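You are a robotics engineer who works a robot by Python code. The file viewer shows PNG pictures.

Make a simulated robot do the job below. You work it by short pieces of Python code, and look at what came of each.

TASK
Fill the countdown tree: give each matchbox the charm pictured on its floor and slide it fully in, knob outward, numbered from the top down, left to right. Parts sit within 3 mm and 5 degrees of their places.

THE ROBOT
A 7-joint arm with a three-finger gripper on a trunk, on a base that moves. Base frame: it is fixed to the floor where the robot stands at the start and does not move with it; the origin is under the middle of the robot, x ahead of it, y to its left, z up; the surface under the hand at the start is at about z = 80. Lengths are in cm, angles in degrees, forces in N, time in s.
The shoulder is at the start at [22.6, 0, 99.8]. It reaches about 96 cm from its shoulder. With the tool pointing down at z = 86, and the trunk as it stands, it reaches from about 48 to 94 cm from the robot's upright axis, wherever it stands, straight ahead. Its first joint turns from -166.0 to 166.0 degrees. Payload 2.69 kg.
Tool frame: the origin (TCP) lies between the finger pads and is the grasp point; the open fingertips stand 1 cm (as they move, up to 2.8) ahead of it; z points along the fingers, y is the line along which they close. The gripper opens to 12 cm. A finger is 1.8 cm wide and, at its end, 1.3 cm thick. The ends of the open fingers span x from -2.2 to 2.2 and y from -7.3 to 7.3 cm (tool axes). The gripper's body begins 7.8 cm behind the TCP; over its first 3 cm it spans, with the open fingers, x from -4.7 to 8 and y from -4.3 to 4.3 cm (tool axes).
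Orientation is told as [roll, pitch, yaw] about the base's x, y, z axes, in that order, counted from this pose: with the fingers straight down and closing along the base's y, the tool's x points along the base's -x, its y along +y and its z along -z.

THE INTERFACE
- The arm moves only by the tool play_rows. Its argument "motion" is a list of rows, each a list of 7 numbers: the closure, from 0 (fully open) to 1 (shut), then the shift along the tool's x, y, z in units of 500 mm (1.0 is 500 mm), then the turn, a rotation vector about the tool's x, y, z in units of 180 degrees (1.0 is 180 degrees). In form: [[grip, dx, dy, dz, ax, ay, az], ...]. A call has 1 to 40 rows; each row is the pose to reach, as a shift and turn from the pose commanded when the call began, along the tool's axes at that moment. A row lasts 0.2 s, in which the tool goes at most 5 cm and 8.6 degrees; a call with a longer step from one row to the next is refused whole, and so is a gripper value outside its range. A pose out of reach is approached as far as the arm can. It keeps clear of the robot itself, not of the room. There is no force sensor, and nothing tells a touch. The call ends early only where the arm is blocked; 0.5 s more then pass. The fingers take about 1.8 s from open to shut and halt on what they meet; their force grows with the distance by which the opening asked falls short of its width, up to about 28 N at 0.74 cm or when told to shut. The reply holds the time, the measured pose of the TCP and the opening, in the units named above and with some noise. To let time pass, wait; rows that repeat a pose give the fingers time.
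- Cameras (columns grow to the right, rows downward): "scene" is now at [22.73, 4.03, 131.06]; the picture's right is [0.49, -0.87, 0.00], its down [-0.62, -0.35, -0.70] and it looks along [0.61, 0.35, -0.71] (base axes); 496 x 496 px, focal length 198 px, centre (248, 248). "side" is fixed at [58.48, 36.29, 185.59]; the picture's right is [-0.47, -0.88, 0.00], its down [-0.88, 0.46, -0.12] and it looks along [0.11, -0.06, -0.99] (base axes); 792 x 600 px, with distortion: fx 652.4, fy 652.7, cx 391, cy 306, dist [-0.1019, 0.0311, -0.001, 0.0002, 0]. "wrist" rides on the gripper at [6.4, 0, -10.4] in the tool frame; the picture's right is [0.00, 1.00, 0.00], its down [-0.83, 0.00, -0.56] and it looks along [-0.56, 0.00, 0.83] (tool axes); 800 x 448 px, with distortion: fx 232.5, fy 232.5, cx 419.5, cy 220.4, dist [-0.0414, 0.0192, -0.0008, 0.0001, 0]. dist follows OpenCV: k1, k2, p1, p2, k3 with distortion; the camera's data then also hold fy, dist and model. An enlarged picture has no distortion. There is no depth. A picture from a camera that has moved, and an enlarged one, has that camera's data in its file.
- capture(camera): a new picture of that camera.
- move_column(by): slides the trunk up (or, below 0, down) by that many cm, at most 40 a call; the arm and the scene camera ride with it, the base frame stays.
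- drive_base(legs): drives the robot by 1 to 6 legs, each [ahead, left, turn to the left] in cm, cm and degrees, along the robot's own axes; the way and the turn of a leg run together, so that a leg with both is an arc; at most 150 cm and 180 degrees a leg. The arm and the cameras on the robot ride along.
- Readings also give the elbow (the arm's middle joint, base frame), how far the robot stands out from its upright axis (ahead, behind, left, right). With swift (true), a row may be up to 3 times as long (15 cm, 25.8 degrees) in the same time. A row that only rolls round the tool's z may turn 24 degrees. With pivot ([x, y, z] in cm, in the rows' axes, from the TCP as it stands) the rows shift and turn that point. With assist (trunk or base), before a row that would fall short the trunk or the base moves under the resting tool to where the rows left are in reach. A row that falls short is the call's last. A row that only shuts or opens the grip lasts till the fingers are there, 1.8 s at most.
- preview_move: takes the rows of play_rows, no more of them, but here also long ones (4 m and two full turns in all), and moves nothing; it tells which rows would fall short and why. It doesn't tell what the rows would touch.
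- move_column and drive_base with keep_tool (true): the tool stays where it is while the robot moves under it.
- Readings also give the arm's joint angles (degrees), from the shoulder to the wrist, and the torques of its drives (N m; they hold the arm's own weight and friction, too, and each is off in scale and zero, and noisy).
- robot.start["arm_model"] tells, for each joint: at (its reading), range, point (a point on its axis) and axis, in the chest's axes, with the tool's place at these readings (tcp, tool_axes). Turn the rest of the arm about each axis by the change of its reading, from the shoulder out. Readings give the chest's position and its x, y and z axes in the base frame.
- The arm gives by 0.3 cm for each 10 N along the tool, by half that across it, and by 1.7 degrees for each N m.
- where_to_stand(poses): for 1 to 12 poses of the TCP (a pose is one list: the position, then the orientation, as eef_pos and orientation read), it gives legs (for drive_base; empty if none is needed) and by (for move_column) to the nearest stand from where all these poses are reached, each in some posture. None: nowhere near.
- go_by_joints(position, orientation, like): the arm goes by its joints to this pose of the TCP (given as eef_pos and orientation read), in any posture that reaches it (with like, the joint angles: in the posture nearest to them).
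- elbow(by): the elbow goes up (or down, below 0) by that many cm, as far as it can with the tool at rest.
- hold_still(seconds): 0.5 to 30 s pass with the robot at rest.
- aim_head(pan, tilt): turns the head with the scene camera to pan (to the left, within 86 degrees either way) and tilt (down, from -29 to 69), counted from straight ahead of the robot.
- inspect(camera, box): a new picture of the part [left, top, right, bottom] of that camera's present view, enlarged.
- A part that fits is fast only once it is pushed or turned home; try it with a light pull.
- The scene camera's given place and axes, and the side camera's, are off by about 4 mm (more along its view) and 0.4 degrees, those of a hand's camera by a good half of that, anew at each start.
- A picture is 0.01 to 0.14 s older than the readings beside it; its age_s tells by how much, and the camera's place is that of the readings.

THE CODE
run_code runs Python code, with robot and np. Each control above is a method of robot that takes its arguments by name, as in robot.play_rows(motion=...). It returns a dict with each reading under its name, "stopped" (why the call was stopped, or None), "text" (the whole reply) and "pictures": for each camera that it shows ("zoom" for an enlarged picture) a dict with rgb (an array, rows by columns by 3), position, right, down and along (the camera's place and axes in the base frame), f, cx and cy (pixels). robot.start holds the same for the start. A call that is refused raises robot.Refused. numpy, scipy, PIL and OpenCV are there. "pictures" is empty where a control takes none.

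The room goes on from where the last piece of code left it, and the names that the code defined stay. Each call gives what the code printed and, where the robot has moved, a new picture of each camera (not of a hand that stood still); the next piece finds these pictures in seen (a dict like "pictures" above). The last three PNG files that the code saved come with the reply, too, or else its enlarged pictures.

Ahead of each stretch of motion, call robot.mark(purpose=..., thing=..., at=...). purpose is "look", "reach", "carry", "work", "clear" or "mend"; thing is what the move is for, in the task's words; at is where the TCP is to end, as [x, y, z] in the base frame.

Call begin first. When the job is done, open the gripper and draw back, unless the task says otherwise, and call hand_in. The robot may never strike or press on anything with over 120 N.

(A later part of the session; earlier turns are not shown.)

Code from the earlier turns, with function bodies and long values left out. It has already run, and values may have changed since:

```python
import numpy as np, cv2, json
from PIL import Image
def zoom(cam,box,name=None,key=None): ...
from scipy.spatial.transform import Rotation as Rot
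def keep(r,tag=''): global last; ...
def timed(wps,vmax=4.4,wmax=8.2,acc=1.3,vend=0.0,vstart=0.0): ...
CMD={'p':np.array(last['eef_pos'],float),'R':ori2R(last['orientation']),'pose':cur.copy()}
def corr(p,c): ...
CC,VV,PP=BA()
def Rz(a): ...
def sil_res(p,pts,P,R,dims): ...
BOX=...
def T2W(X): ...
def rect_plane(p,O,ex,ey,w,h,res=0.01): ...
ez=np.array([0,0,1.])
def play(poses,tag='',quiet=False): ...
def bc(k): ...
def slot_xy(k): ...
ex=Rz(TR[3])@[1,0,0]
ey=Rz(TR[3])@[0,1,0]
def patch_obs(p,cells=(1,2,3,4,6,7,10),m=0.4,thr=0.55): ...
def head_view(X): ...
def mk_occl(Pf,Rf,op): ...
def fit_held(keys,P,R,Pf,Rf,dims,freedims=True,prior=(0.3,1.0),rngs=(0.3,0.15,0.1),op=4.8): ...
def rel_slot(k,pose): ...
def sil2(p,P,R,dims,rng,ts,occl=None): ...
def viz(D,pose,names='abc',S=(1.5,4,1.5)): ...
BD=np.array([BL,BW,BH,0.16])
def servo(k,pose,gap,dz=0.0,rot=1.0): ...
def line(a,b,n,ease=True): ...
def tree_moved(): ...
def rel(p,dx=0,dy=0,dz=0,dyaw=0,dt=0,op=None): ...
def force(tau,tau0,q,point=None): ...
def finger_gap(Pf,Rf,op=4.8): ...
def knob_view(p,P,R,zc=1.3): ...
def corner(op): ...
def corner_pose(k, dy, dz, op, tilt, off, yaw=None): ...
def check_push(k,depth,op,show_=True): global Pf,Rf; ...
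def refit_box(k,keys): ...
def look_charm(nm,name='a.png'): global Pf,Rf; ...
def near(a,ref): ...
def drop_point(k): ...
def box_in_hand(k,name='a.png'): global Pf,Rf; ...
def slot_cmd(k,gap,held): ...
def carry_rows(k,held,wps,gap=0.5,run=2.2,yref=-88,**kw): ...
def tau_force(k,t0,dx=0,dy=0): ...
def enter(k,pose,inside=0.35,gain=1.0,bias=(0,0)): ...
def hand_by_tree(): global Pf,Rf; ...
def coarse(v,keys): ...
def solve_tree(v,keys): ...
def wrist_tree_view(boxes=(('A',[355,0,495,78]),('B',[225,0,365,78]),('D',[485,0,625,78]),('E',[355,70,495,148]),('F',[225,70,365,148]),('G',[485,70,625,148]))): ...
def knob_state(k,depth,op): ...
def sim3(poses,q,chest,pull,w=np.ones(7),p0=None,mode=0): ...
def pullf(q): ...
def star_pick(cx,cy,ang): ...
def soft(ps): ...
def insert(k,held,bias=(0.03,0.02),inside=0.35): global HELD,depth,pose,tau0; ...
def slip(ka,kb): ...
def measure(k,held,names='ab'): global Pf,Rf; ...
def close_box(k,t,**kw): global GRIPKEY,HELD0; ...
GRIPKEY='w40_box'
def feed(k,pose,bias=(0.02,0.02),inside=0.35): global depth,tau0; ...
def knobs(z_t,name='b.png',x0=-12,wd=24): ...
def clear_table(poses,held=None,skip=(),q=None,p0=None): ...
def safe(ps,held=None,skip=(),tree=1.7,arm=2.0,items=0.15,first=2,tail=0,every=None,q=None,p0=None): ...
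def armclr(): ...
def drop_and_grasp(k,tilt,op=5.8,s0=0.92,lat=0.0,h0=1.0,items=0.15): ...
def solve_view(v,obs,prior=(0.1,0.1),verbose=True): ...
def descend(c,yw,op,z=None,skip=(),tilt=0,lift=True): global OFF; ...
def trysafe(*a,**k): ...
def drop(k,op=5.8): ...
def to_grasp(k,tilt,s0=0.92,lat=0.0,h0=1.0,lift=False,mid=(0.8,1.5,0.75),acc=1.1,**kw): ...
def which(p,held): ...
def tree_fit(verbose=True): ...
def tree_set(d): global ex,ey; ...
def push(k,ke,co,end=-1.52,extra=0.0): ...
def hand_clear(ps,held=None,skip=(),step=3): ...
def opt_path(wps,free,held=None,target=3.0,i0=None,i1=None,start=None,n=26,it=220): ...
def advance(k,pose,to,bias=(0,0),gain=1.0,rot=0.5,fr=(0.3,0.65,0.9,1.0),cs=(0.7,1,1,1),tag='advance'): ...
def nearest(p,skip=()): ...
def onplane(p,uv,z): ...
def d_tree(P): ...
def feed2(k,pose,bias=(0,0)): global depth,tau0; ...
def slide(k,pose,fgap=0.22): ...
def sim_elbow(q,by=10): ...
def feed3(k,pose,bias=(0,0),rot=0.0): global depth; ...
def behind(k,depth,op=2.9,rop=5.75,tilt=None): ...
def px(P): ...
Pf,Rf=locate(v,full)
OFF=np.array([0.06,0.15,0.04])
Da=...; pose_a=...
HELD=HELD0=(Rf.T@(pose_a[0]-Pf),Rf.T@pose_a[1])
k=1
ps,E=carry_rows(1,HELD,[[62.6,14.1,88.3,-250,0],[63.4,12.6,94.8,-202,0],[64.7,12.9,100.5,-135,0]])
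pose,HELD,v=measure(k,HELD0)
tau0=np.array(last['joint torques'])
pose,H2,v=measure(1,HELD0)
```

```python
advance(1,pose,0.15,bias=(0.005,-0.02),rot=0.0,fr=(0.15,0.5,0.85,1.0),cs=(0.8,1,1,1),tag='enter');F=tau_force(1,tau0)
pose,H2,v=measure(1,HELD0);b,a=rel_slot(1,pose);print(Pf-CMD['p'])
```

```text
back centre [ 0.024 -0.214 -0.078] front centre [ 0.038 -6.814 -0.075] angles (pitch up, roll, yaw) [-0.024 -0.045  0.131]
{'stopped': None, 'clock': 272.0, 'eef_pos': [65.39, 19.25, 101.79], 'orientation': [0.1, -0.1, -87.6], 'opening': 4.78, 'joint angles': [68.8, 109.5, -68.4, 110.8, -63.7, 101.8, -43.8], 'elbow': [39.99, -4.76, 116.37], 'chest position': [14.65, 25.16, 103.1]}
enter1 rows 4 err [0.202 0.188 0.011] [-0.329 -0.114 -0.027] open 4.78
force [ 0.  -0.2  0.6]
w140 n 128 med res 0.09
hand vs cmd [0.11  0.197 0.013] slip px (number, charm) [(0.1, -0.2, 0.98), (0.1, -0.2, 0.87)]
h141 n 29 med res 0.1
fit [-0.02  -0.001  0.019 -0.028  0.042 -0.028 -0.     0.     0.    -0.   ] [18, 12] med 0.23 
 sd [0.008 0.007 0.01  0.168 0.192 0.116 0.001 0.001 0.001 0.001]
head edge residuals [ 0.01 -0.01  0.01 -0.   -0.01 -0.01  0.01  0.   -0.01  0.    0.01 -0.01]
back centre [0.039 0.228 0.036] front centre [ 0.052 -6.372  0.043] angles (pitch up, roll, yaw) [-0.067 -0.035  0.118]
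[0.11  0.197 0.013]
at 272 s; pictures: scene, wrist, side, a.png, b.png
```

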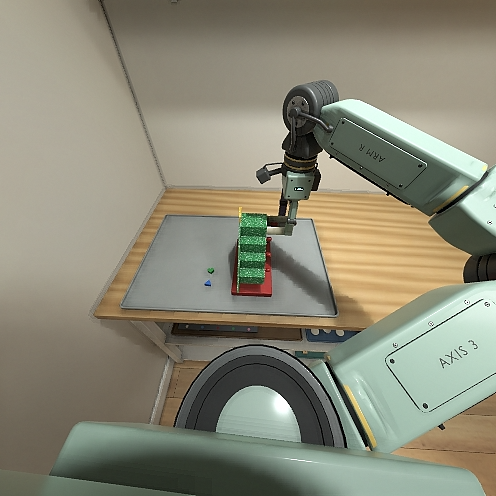

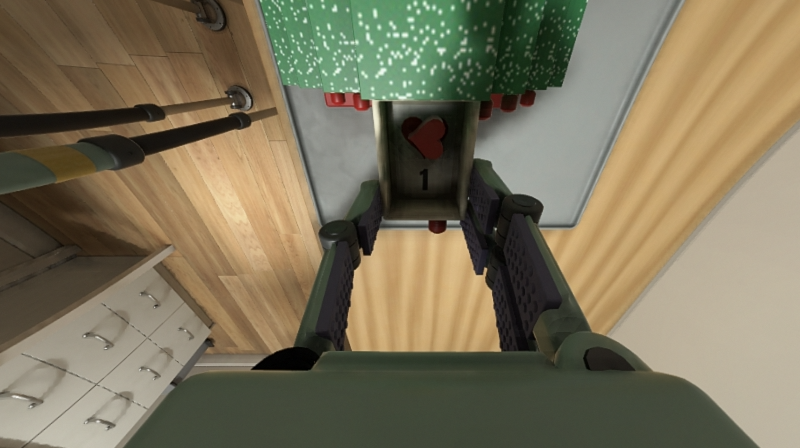

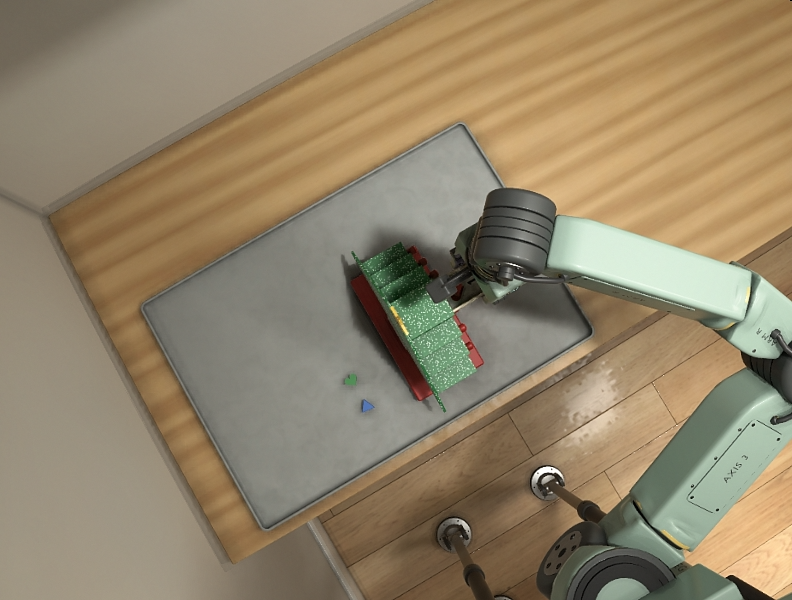

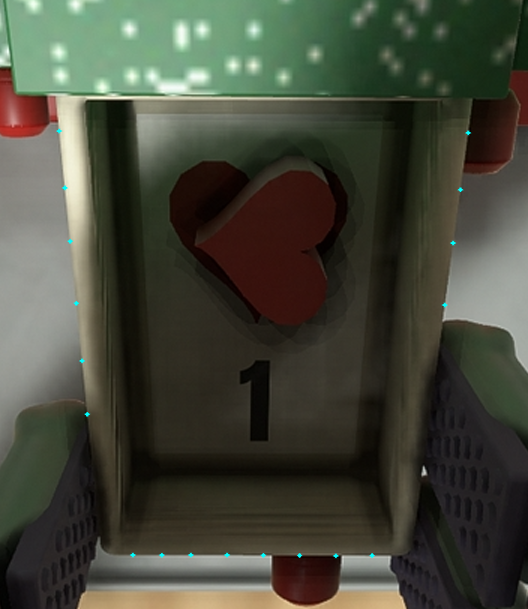

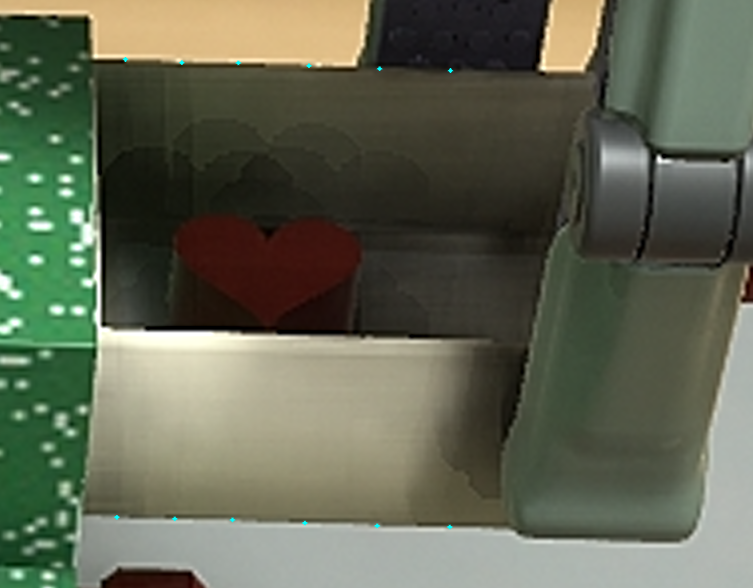

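```python
depth=slide(1,pose,fgap=0.25);F=tau_force(1,tau0);print('depth',depth);tree_fit();zoom('scene',[235,195,315,255],'a.png');
```

```text
back centre [0.039 0.228 0.036] front centre [ 0.052 -6.372  0.043] angles (pitch up, roll, yaw) [-0.067 -0.035  0.118]
{'stopped': None, 'clock': 273.3, 'eef_pos': [65.15, 22.22, 101.79], 'orientation': [0.1, -0.1, -87.6], 'opening': 4.78, 'joint angles': [65.6, 110.6, -68.7, 111.7, -62.6, 100.6, -39.8], 'elbow': [41.3, -4.12, 116.92], 'chest position': [14.66, 25.17, 103.1]}
slide1 rows 5 err [0.082 0.233 0.061] [-0.329 -0.114 -0.027] open 4.78
force [-0.2  0.3  0.1]
depth 3.1159837149819896
n 24 cells [1, 2, 3, 4, 6, 7, 10] tree moved (x,y,yaw) [0.055 0.086 0.354] med res cm 0.0019
at 273 s; pictures: scene, wrist, side, a.png
```

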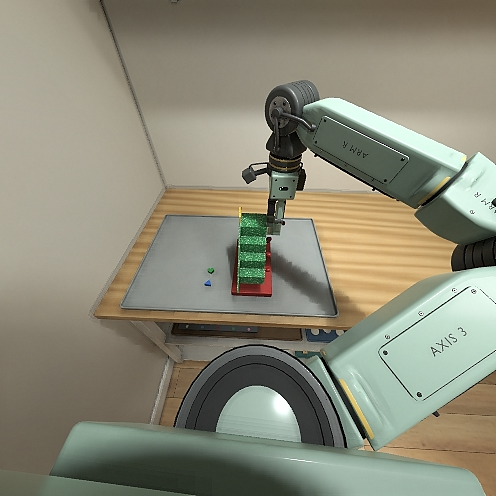

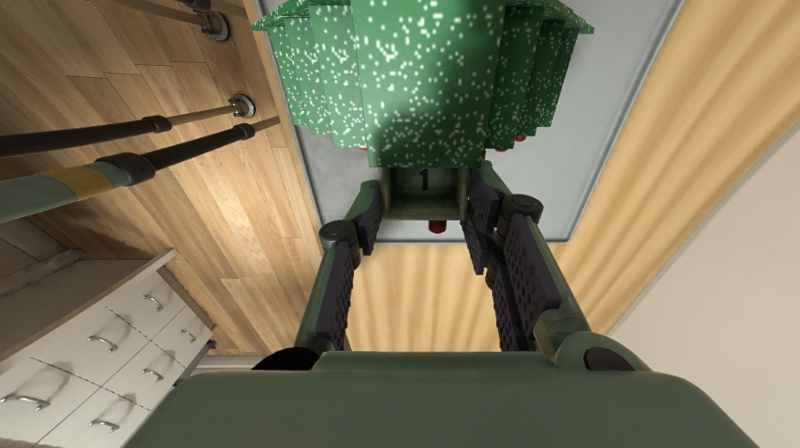

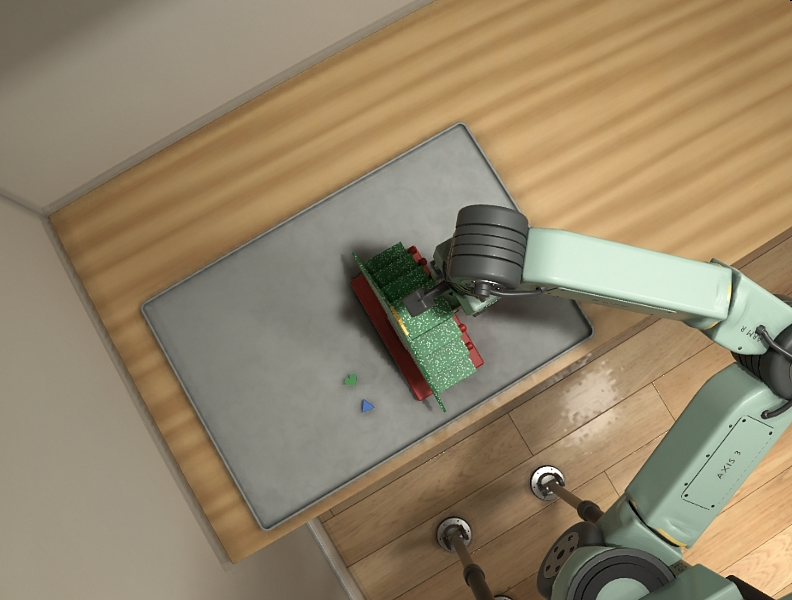

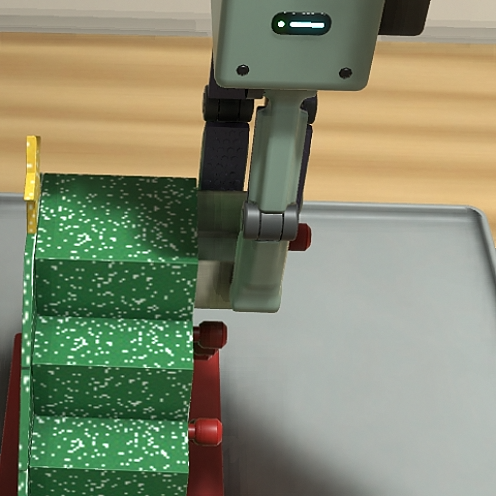

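```python
ke,co=behind(1,depth+0.04,tilt=10)
```

```text
{'stopped': None, 'clock': 275.5, 'eef_pos': [64.23, 16.36, 100.86], 'orientation': [0.2, 10.2, -87.5], 'opening': 2.86, 'joint angles': [75.4, 102.1, -65.9, 110.9, -61.4, 100.6, -49.1], 'elbow': [36.49, -7.82, 112.09], 'chest position': [14.65, 25.16, 103.1]}
behind1 rows 8 err [0.133 0.142 0.025] [ 0.208 -0.188  0.038] open 2.86
w142 n 65 med res 0.08
hand vs cmd [0.114 0.157 0.043]
h143 n 29 med res 0.1
fit [-0.085  0.015 -0.003  0.182  0.096  0.324 -0.     0.     0.    -0.   ] [16, 15] med 0.3 
 sd [0.021 0.017 0.019 0.443 0.504 0.149 0.001 0.001 0.001 0.001]
knob end [ 0.938 -4.972 -0.171] corner [ 0.985 -5.559 -0.632]
at 276 s; pictures: scene, wrist, side, a.png
```

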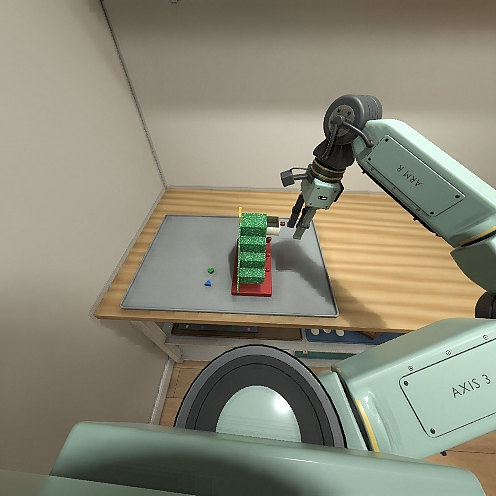

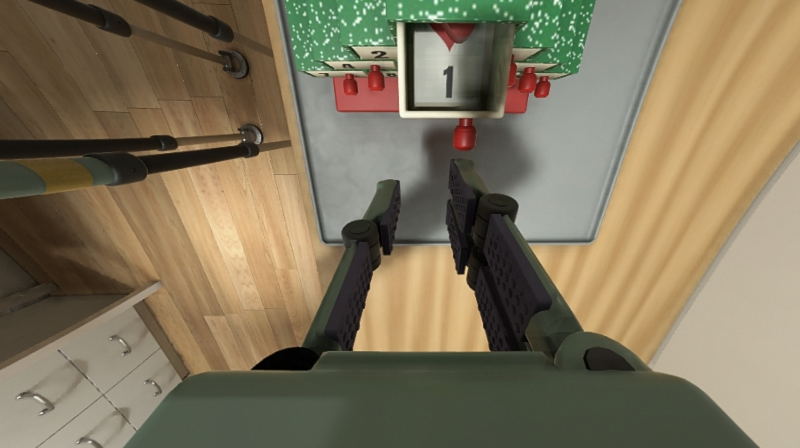

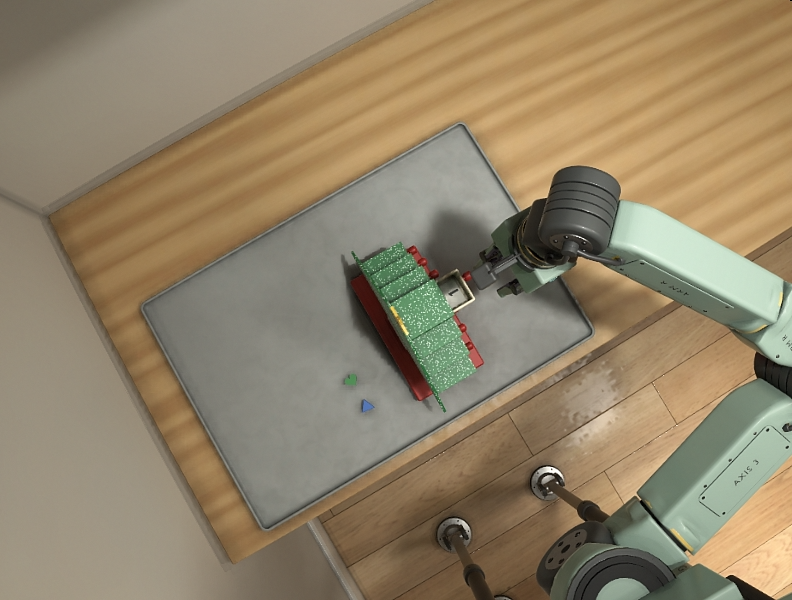

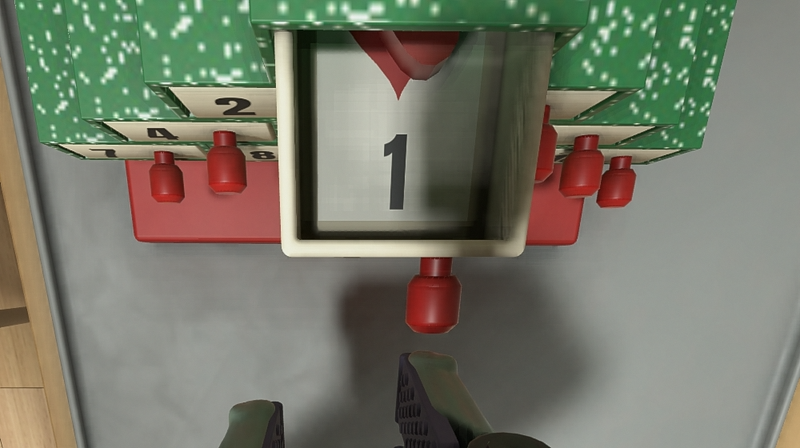

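```python
push(1,ke,co,end=-1.545,extra=0.03)
knobs(slot_xy(1)[1]);zoom('wrist',[330,80,570,214],'c.png');zoom('scene',[235,205,315,285],'a.png');
```

```text
nominal corner [ 0.899 -5.584 -0.64 ]
{'stopped': None, 'clock': 277.6, 'eef_pos': [63.84, 20.4, 101.03], 'orientation': [0.3, 10.0, -87.6], 'opening': 2.86, 'joint angles': [71.8, 103.7, -65.7, 113.0, -60.0, 98.6, -43.4], 'elbow': [38.8, -6.77, 113.11], 'chest position': [14.65, 25.14, 103.1]}
push1 rows 8 err [-0.141  0.144 -0.056] [ 0.012 -0.295 -0.079] open 2.86
force [-1.3 -3.2  0.7]
w144 n 161 med res 0.11
hand vs cmd [-0.029  0.162  0.062]
corner [ 0.882 -1.518 -0.371]
n 25 cells [1, 2, 3, 4, 6, 7, 10] tree moved (x,y,yaw) [0.056 0.088 0.35 ] med res cm 0.0012
at 278 s; pictures: scene, wrist, side, b.png, c.png, a.png
```

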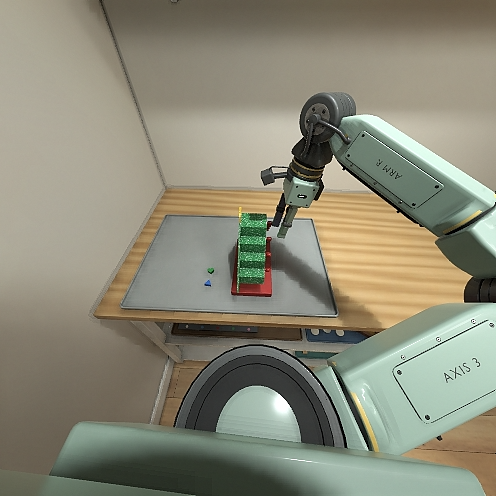

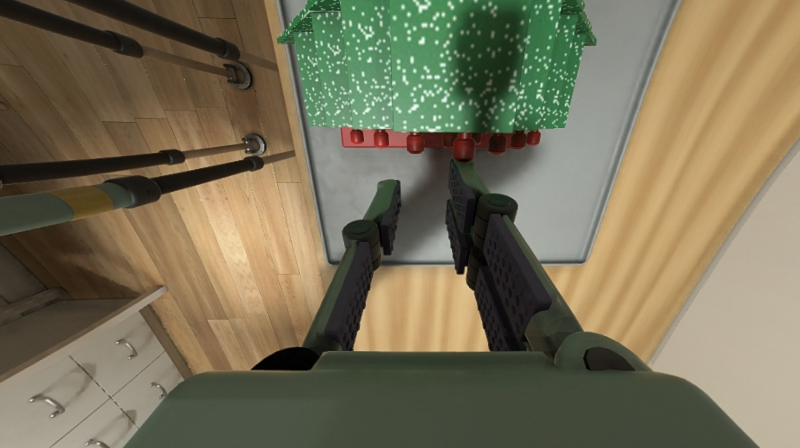

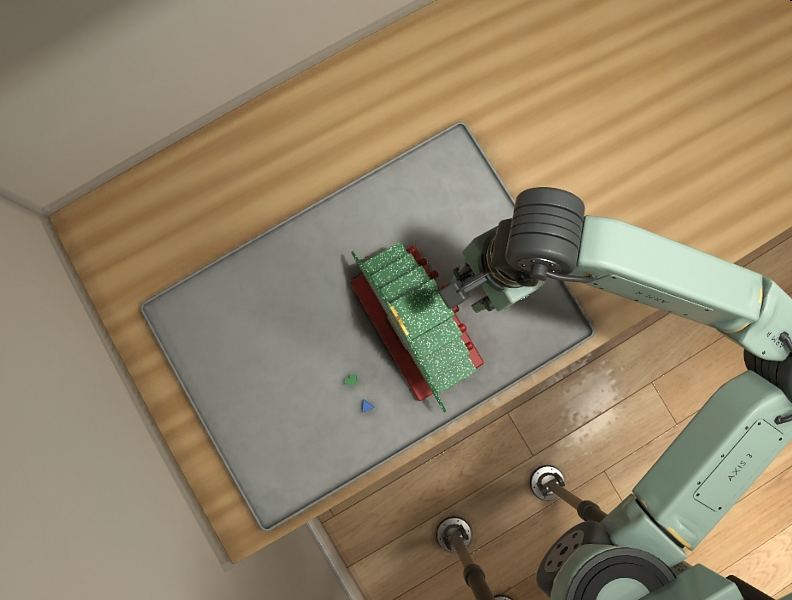

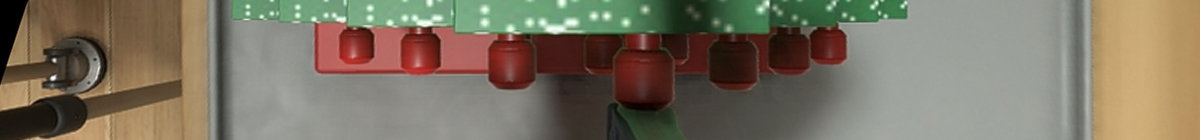

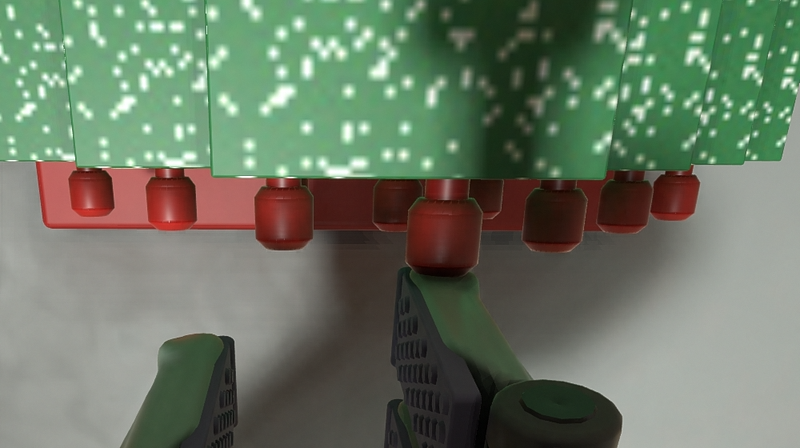

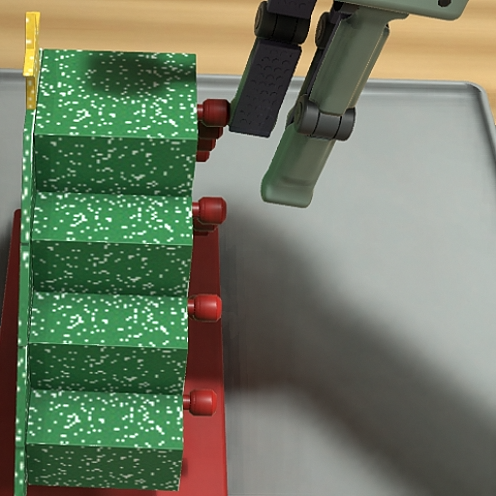

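```python
p0=CMD['pose'].copy();P0=p0[:3]+OFF
wps=[[*(P0-2*ey+[0,0,0.4]),p0[3],12,3.0],[64.6,14,103,p0[3],26,7.5],[65.3,10,104.5,p0[3],40,12]]
W=[p0]+[np.r_[np.array(w[:3])-OFF,w[3:]] for w in wps]
ps=soft(timed(W,acc=1.2));ps[:,5]=np.clip(ps[:,5],2.9,12);print(np.round(ps,1));Q=safe(ps,first=3,tree=2.0)
robot.mark(purpose='clear',thing='countdown tree',at=[65.3,10.0,104.5])
play(ps,'draw back')
pz=corr(zoom('wrist',[270,0,570,168],'a.png'),CC['w'])
Image.fromarray(rect_plane(pz,T2W([-12.5,0,14])[0],ex,-ez,25,15,0.025)).save('b.png')
zoom('side',[340,230,510,420],'c.png');tree_fit()
```

```text
[[ 64.   19.8 101.2 -87.6  10.5   2.9]
 [ 64.1  18.2 101.5 -87.6  12.    3. ]
 [ 64.2  16.6 102.  -87.6  15.8   3.7]
 [ 64.3  15.6 102.3 -87.6  18.9   4.8]
 [ 64.4  14.9 102.6 -87.6  21.9   6. ]
 [ 64.5  14.1 102.9 -87.6  25.    7.2]
 [ 64.7  13.  103.2 -87.6  28.7   8.4]
 [ 64.8  12.  103.6 -87.6  32.5   9.6]
 [ 65.   11.  104.  -87.6  35.8  10.6]
 [ 65.1  10.4 104.3 -87.6  38.1  11.4]
 [ 65.2  10.  104.4 -87.6  39.5  11.8]
 [ 65.2   9.9 104.4 -87.6  39.9  12. ]
 [ 65.2   9.8 104.5 -87.6  40.   12. ]]
tree  -0.1 0.9 2.4 3.6 4.4 5.3 6.5 8.1 9.6 9.9 9.9 9.9 9.9 
items 9.9 9.9 9.9 9.9 9.9 9.9 9.9 9.9 9.9 9.9 9.9 9.9 9.9 
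arm   9.9 9.9 9.9 9.9 9.9 9.9 9.9 9.9 9.9 9.9 9.9 9.9 9.9 
mat 17.51 wall 43.2 q end [ 82.  96. -67.  93. -43. 100. -67.] j7 [-67. -45.] j4max 113
{'stopped': None, 'clock': 280.5, 'eef_pos': [65.35, 9.92, 104.57], 'orientation': [-0.2, 40.1, -87.7], 'opening': 11.96, 'joint angles': [79.5, 91.4, -62.2, 92.8, -46.6, 103.7, -63.0], 'elbow': [34.24, -9.76, 105.36], 'chest position': [14.65, 25.15, 103.07]}
draw back rows 13 err [0.11 0.07 0.11] [0.094 0.157 0.001] open 11.96
n 27 cells [1, 2, 3, 4, 6, 7, 10] tree moved (x,y,yaw) [0.056 0.087 0.349] med res cm 0.0013
at 280 s; pictures: scene, wrist, side, a.png, b.png, c.png
```

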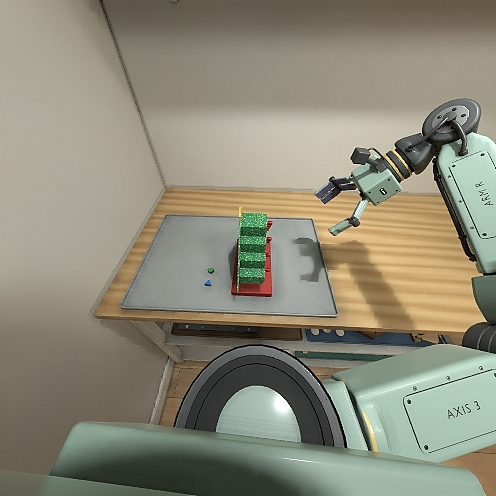

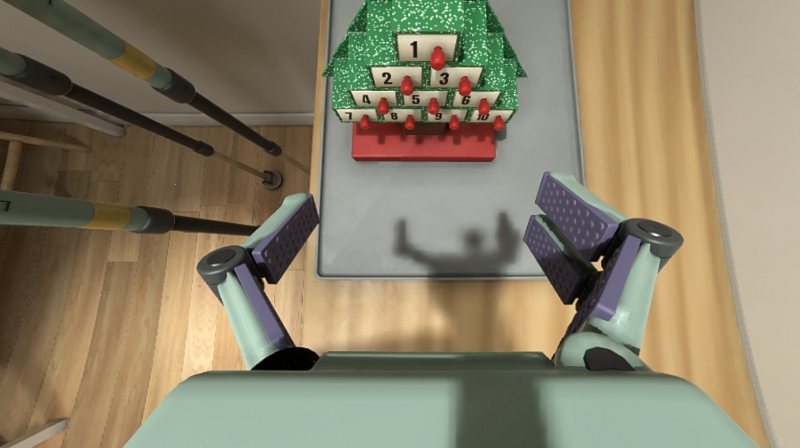

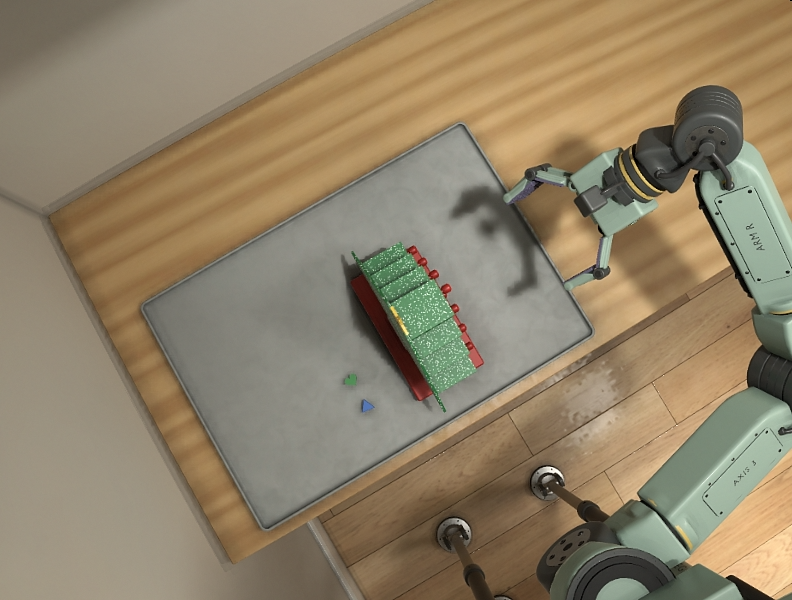

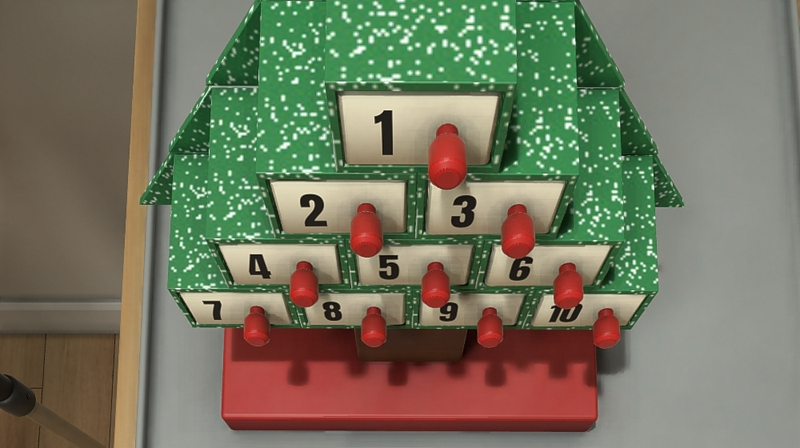

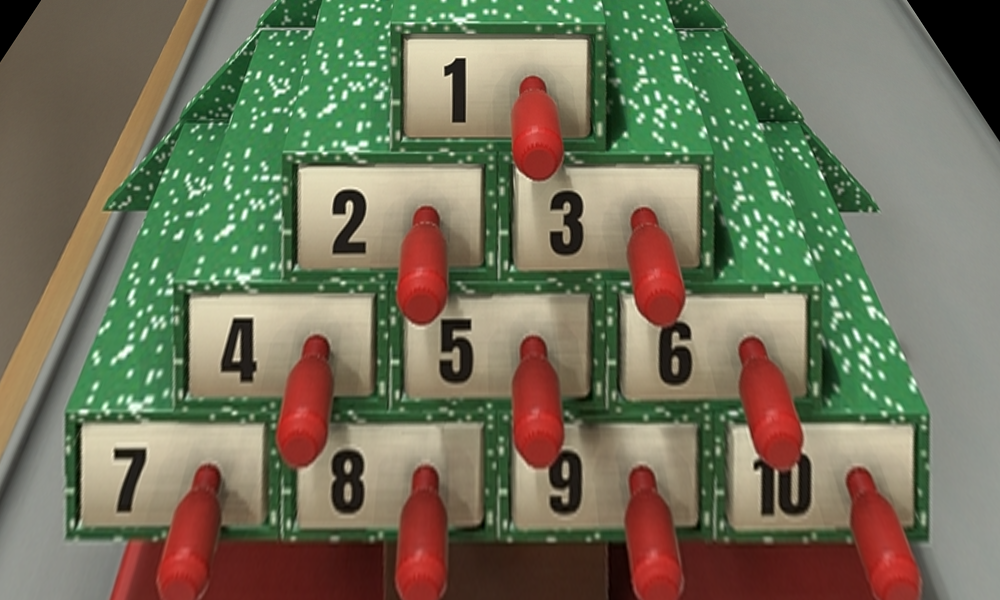

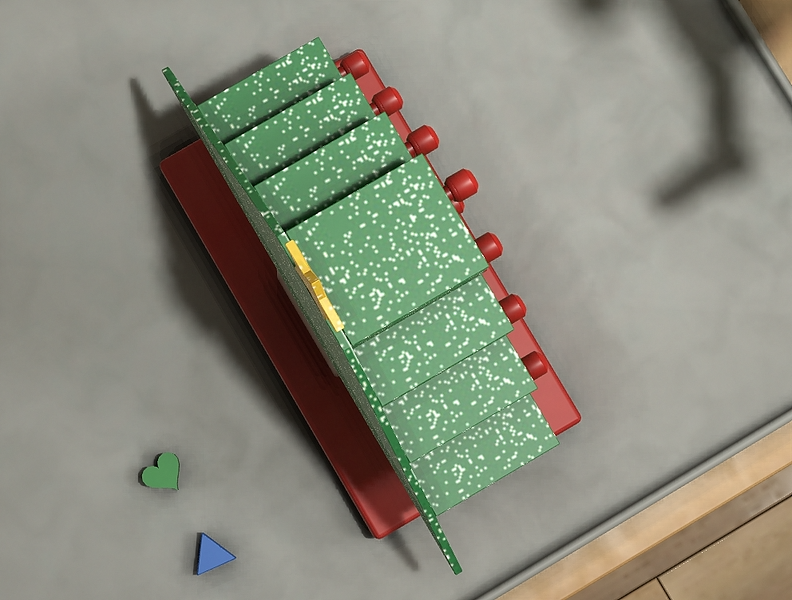

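Request:
hand_in()

```text
Handed in.
```

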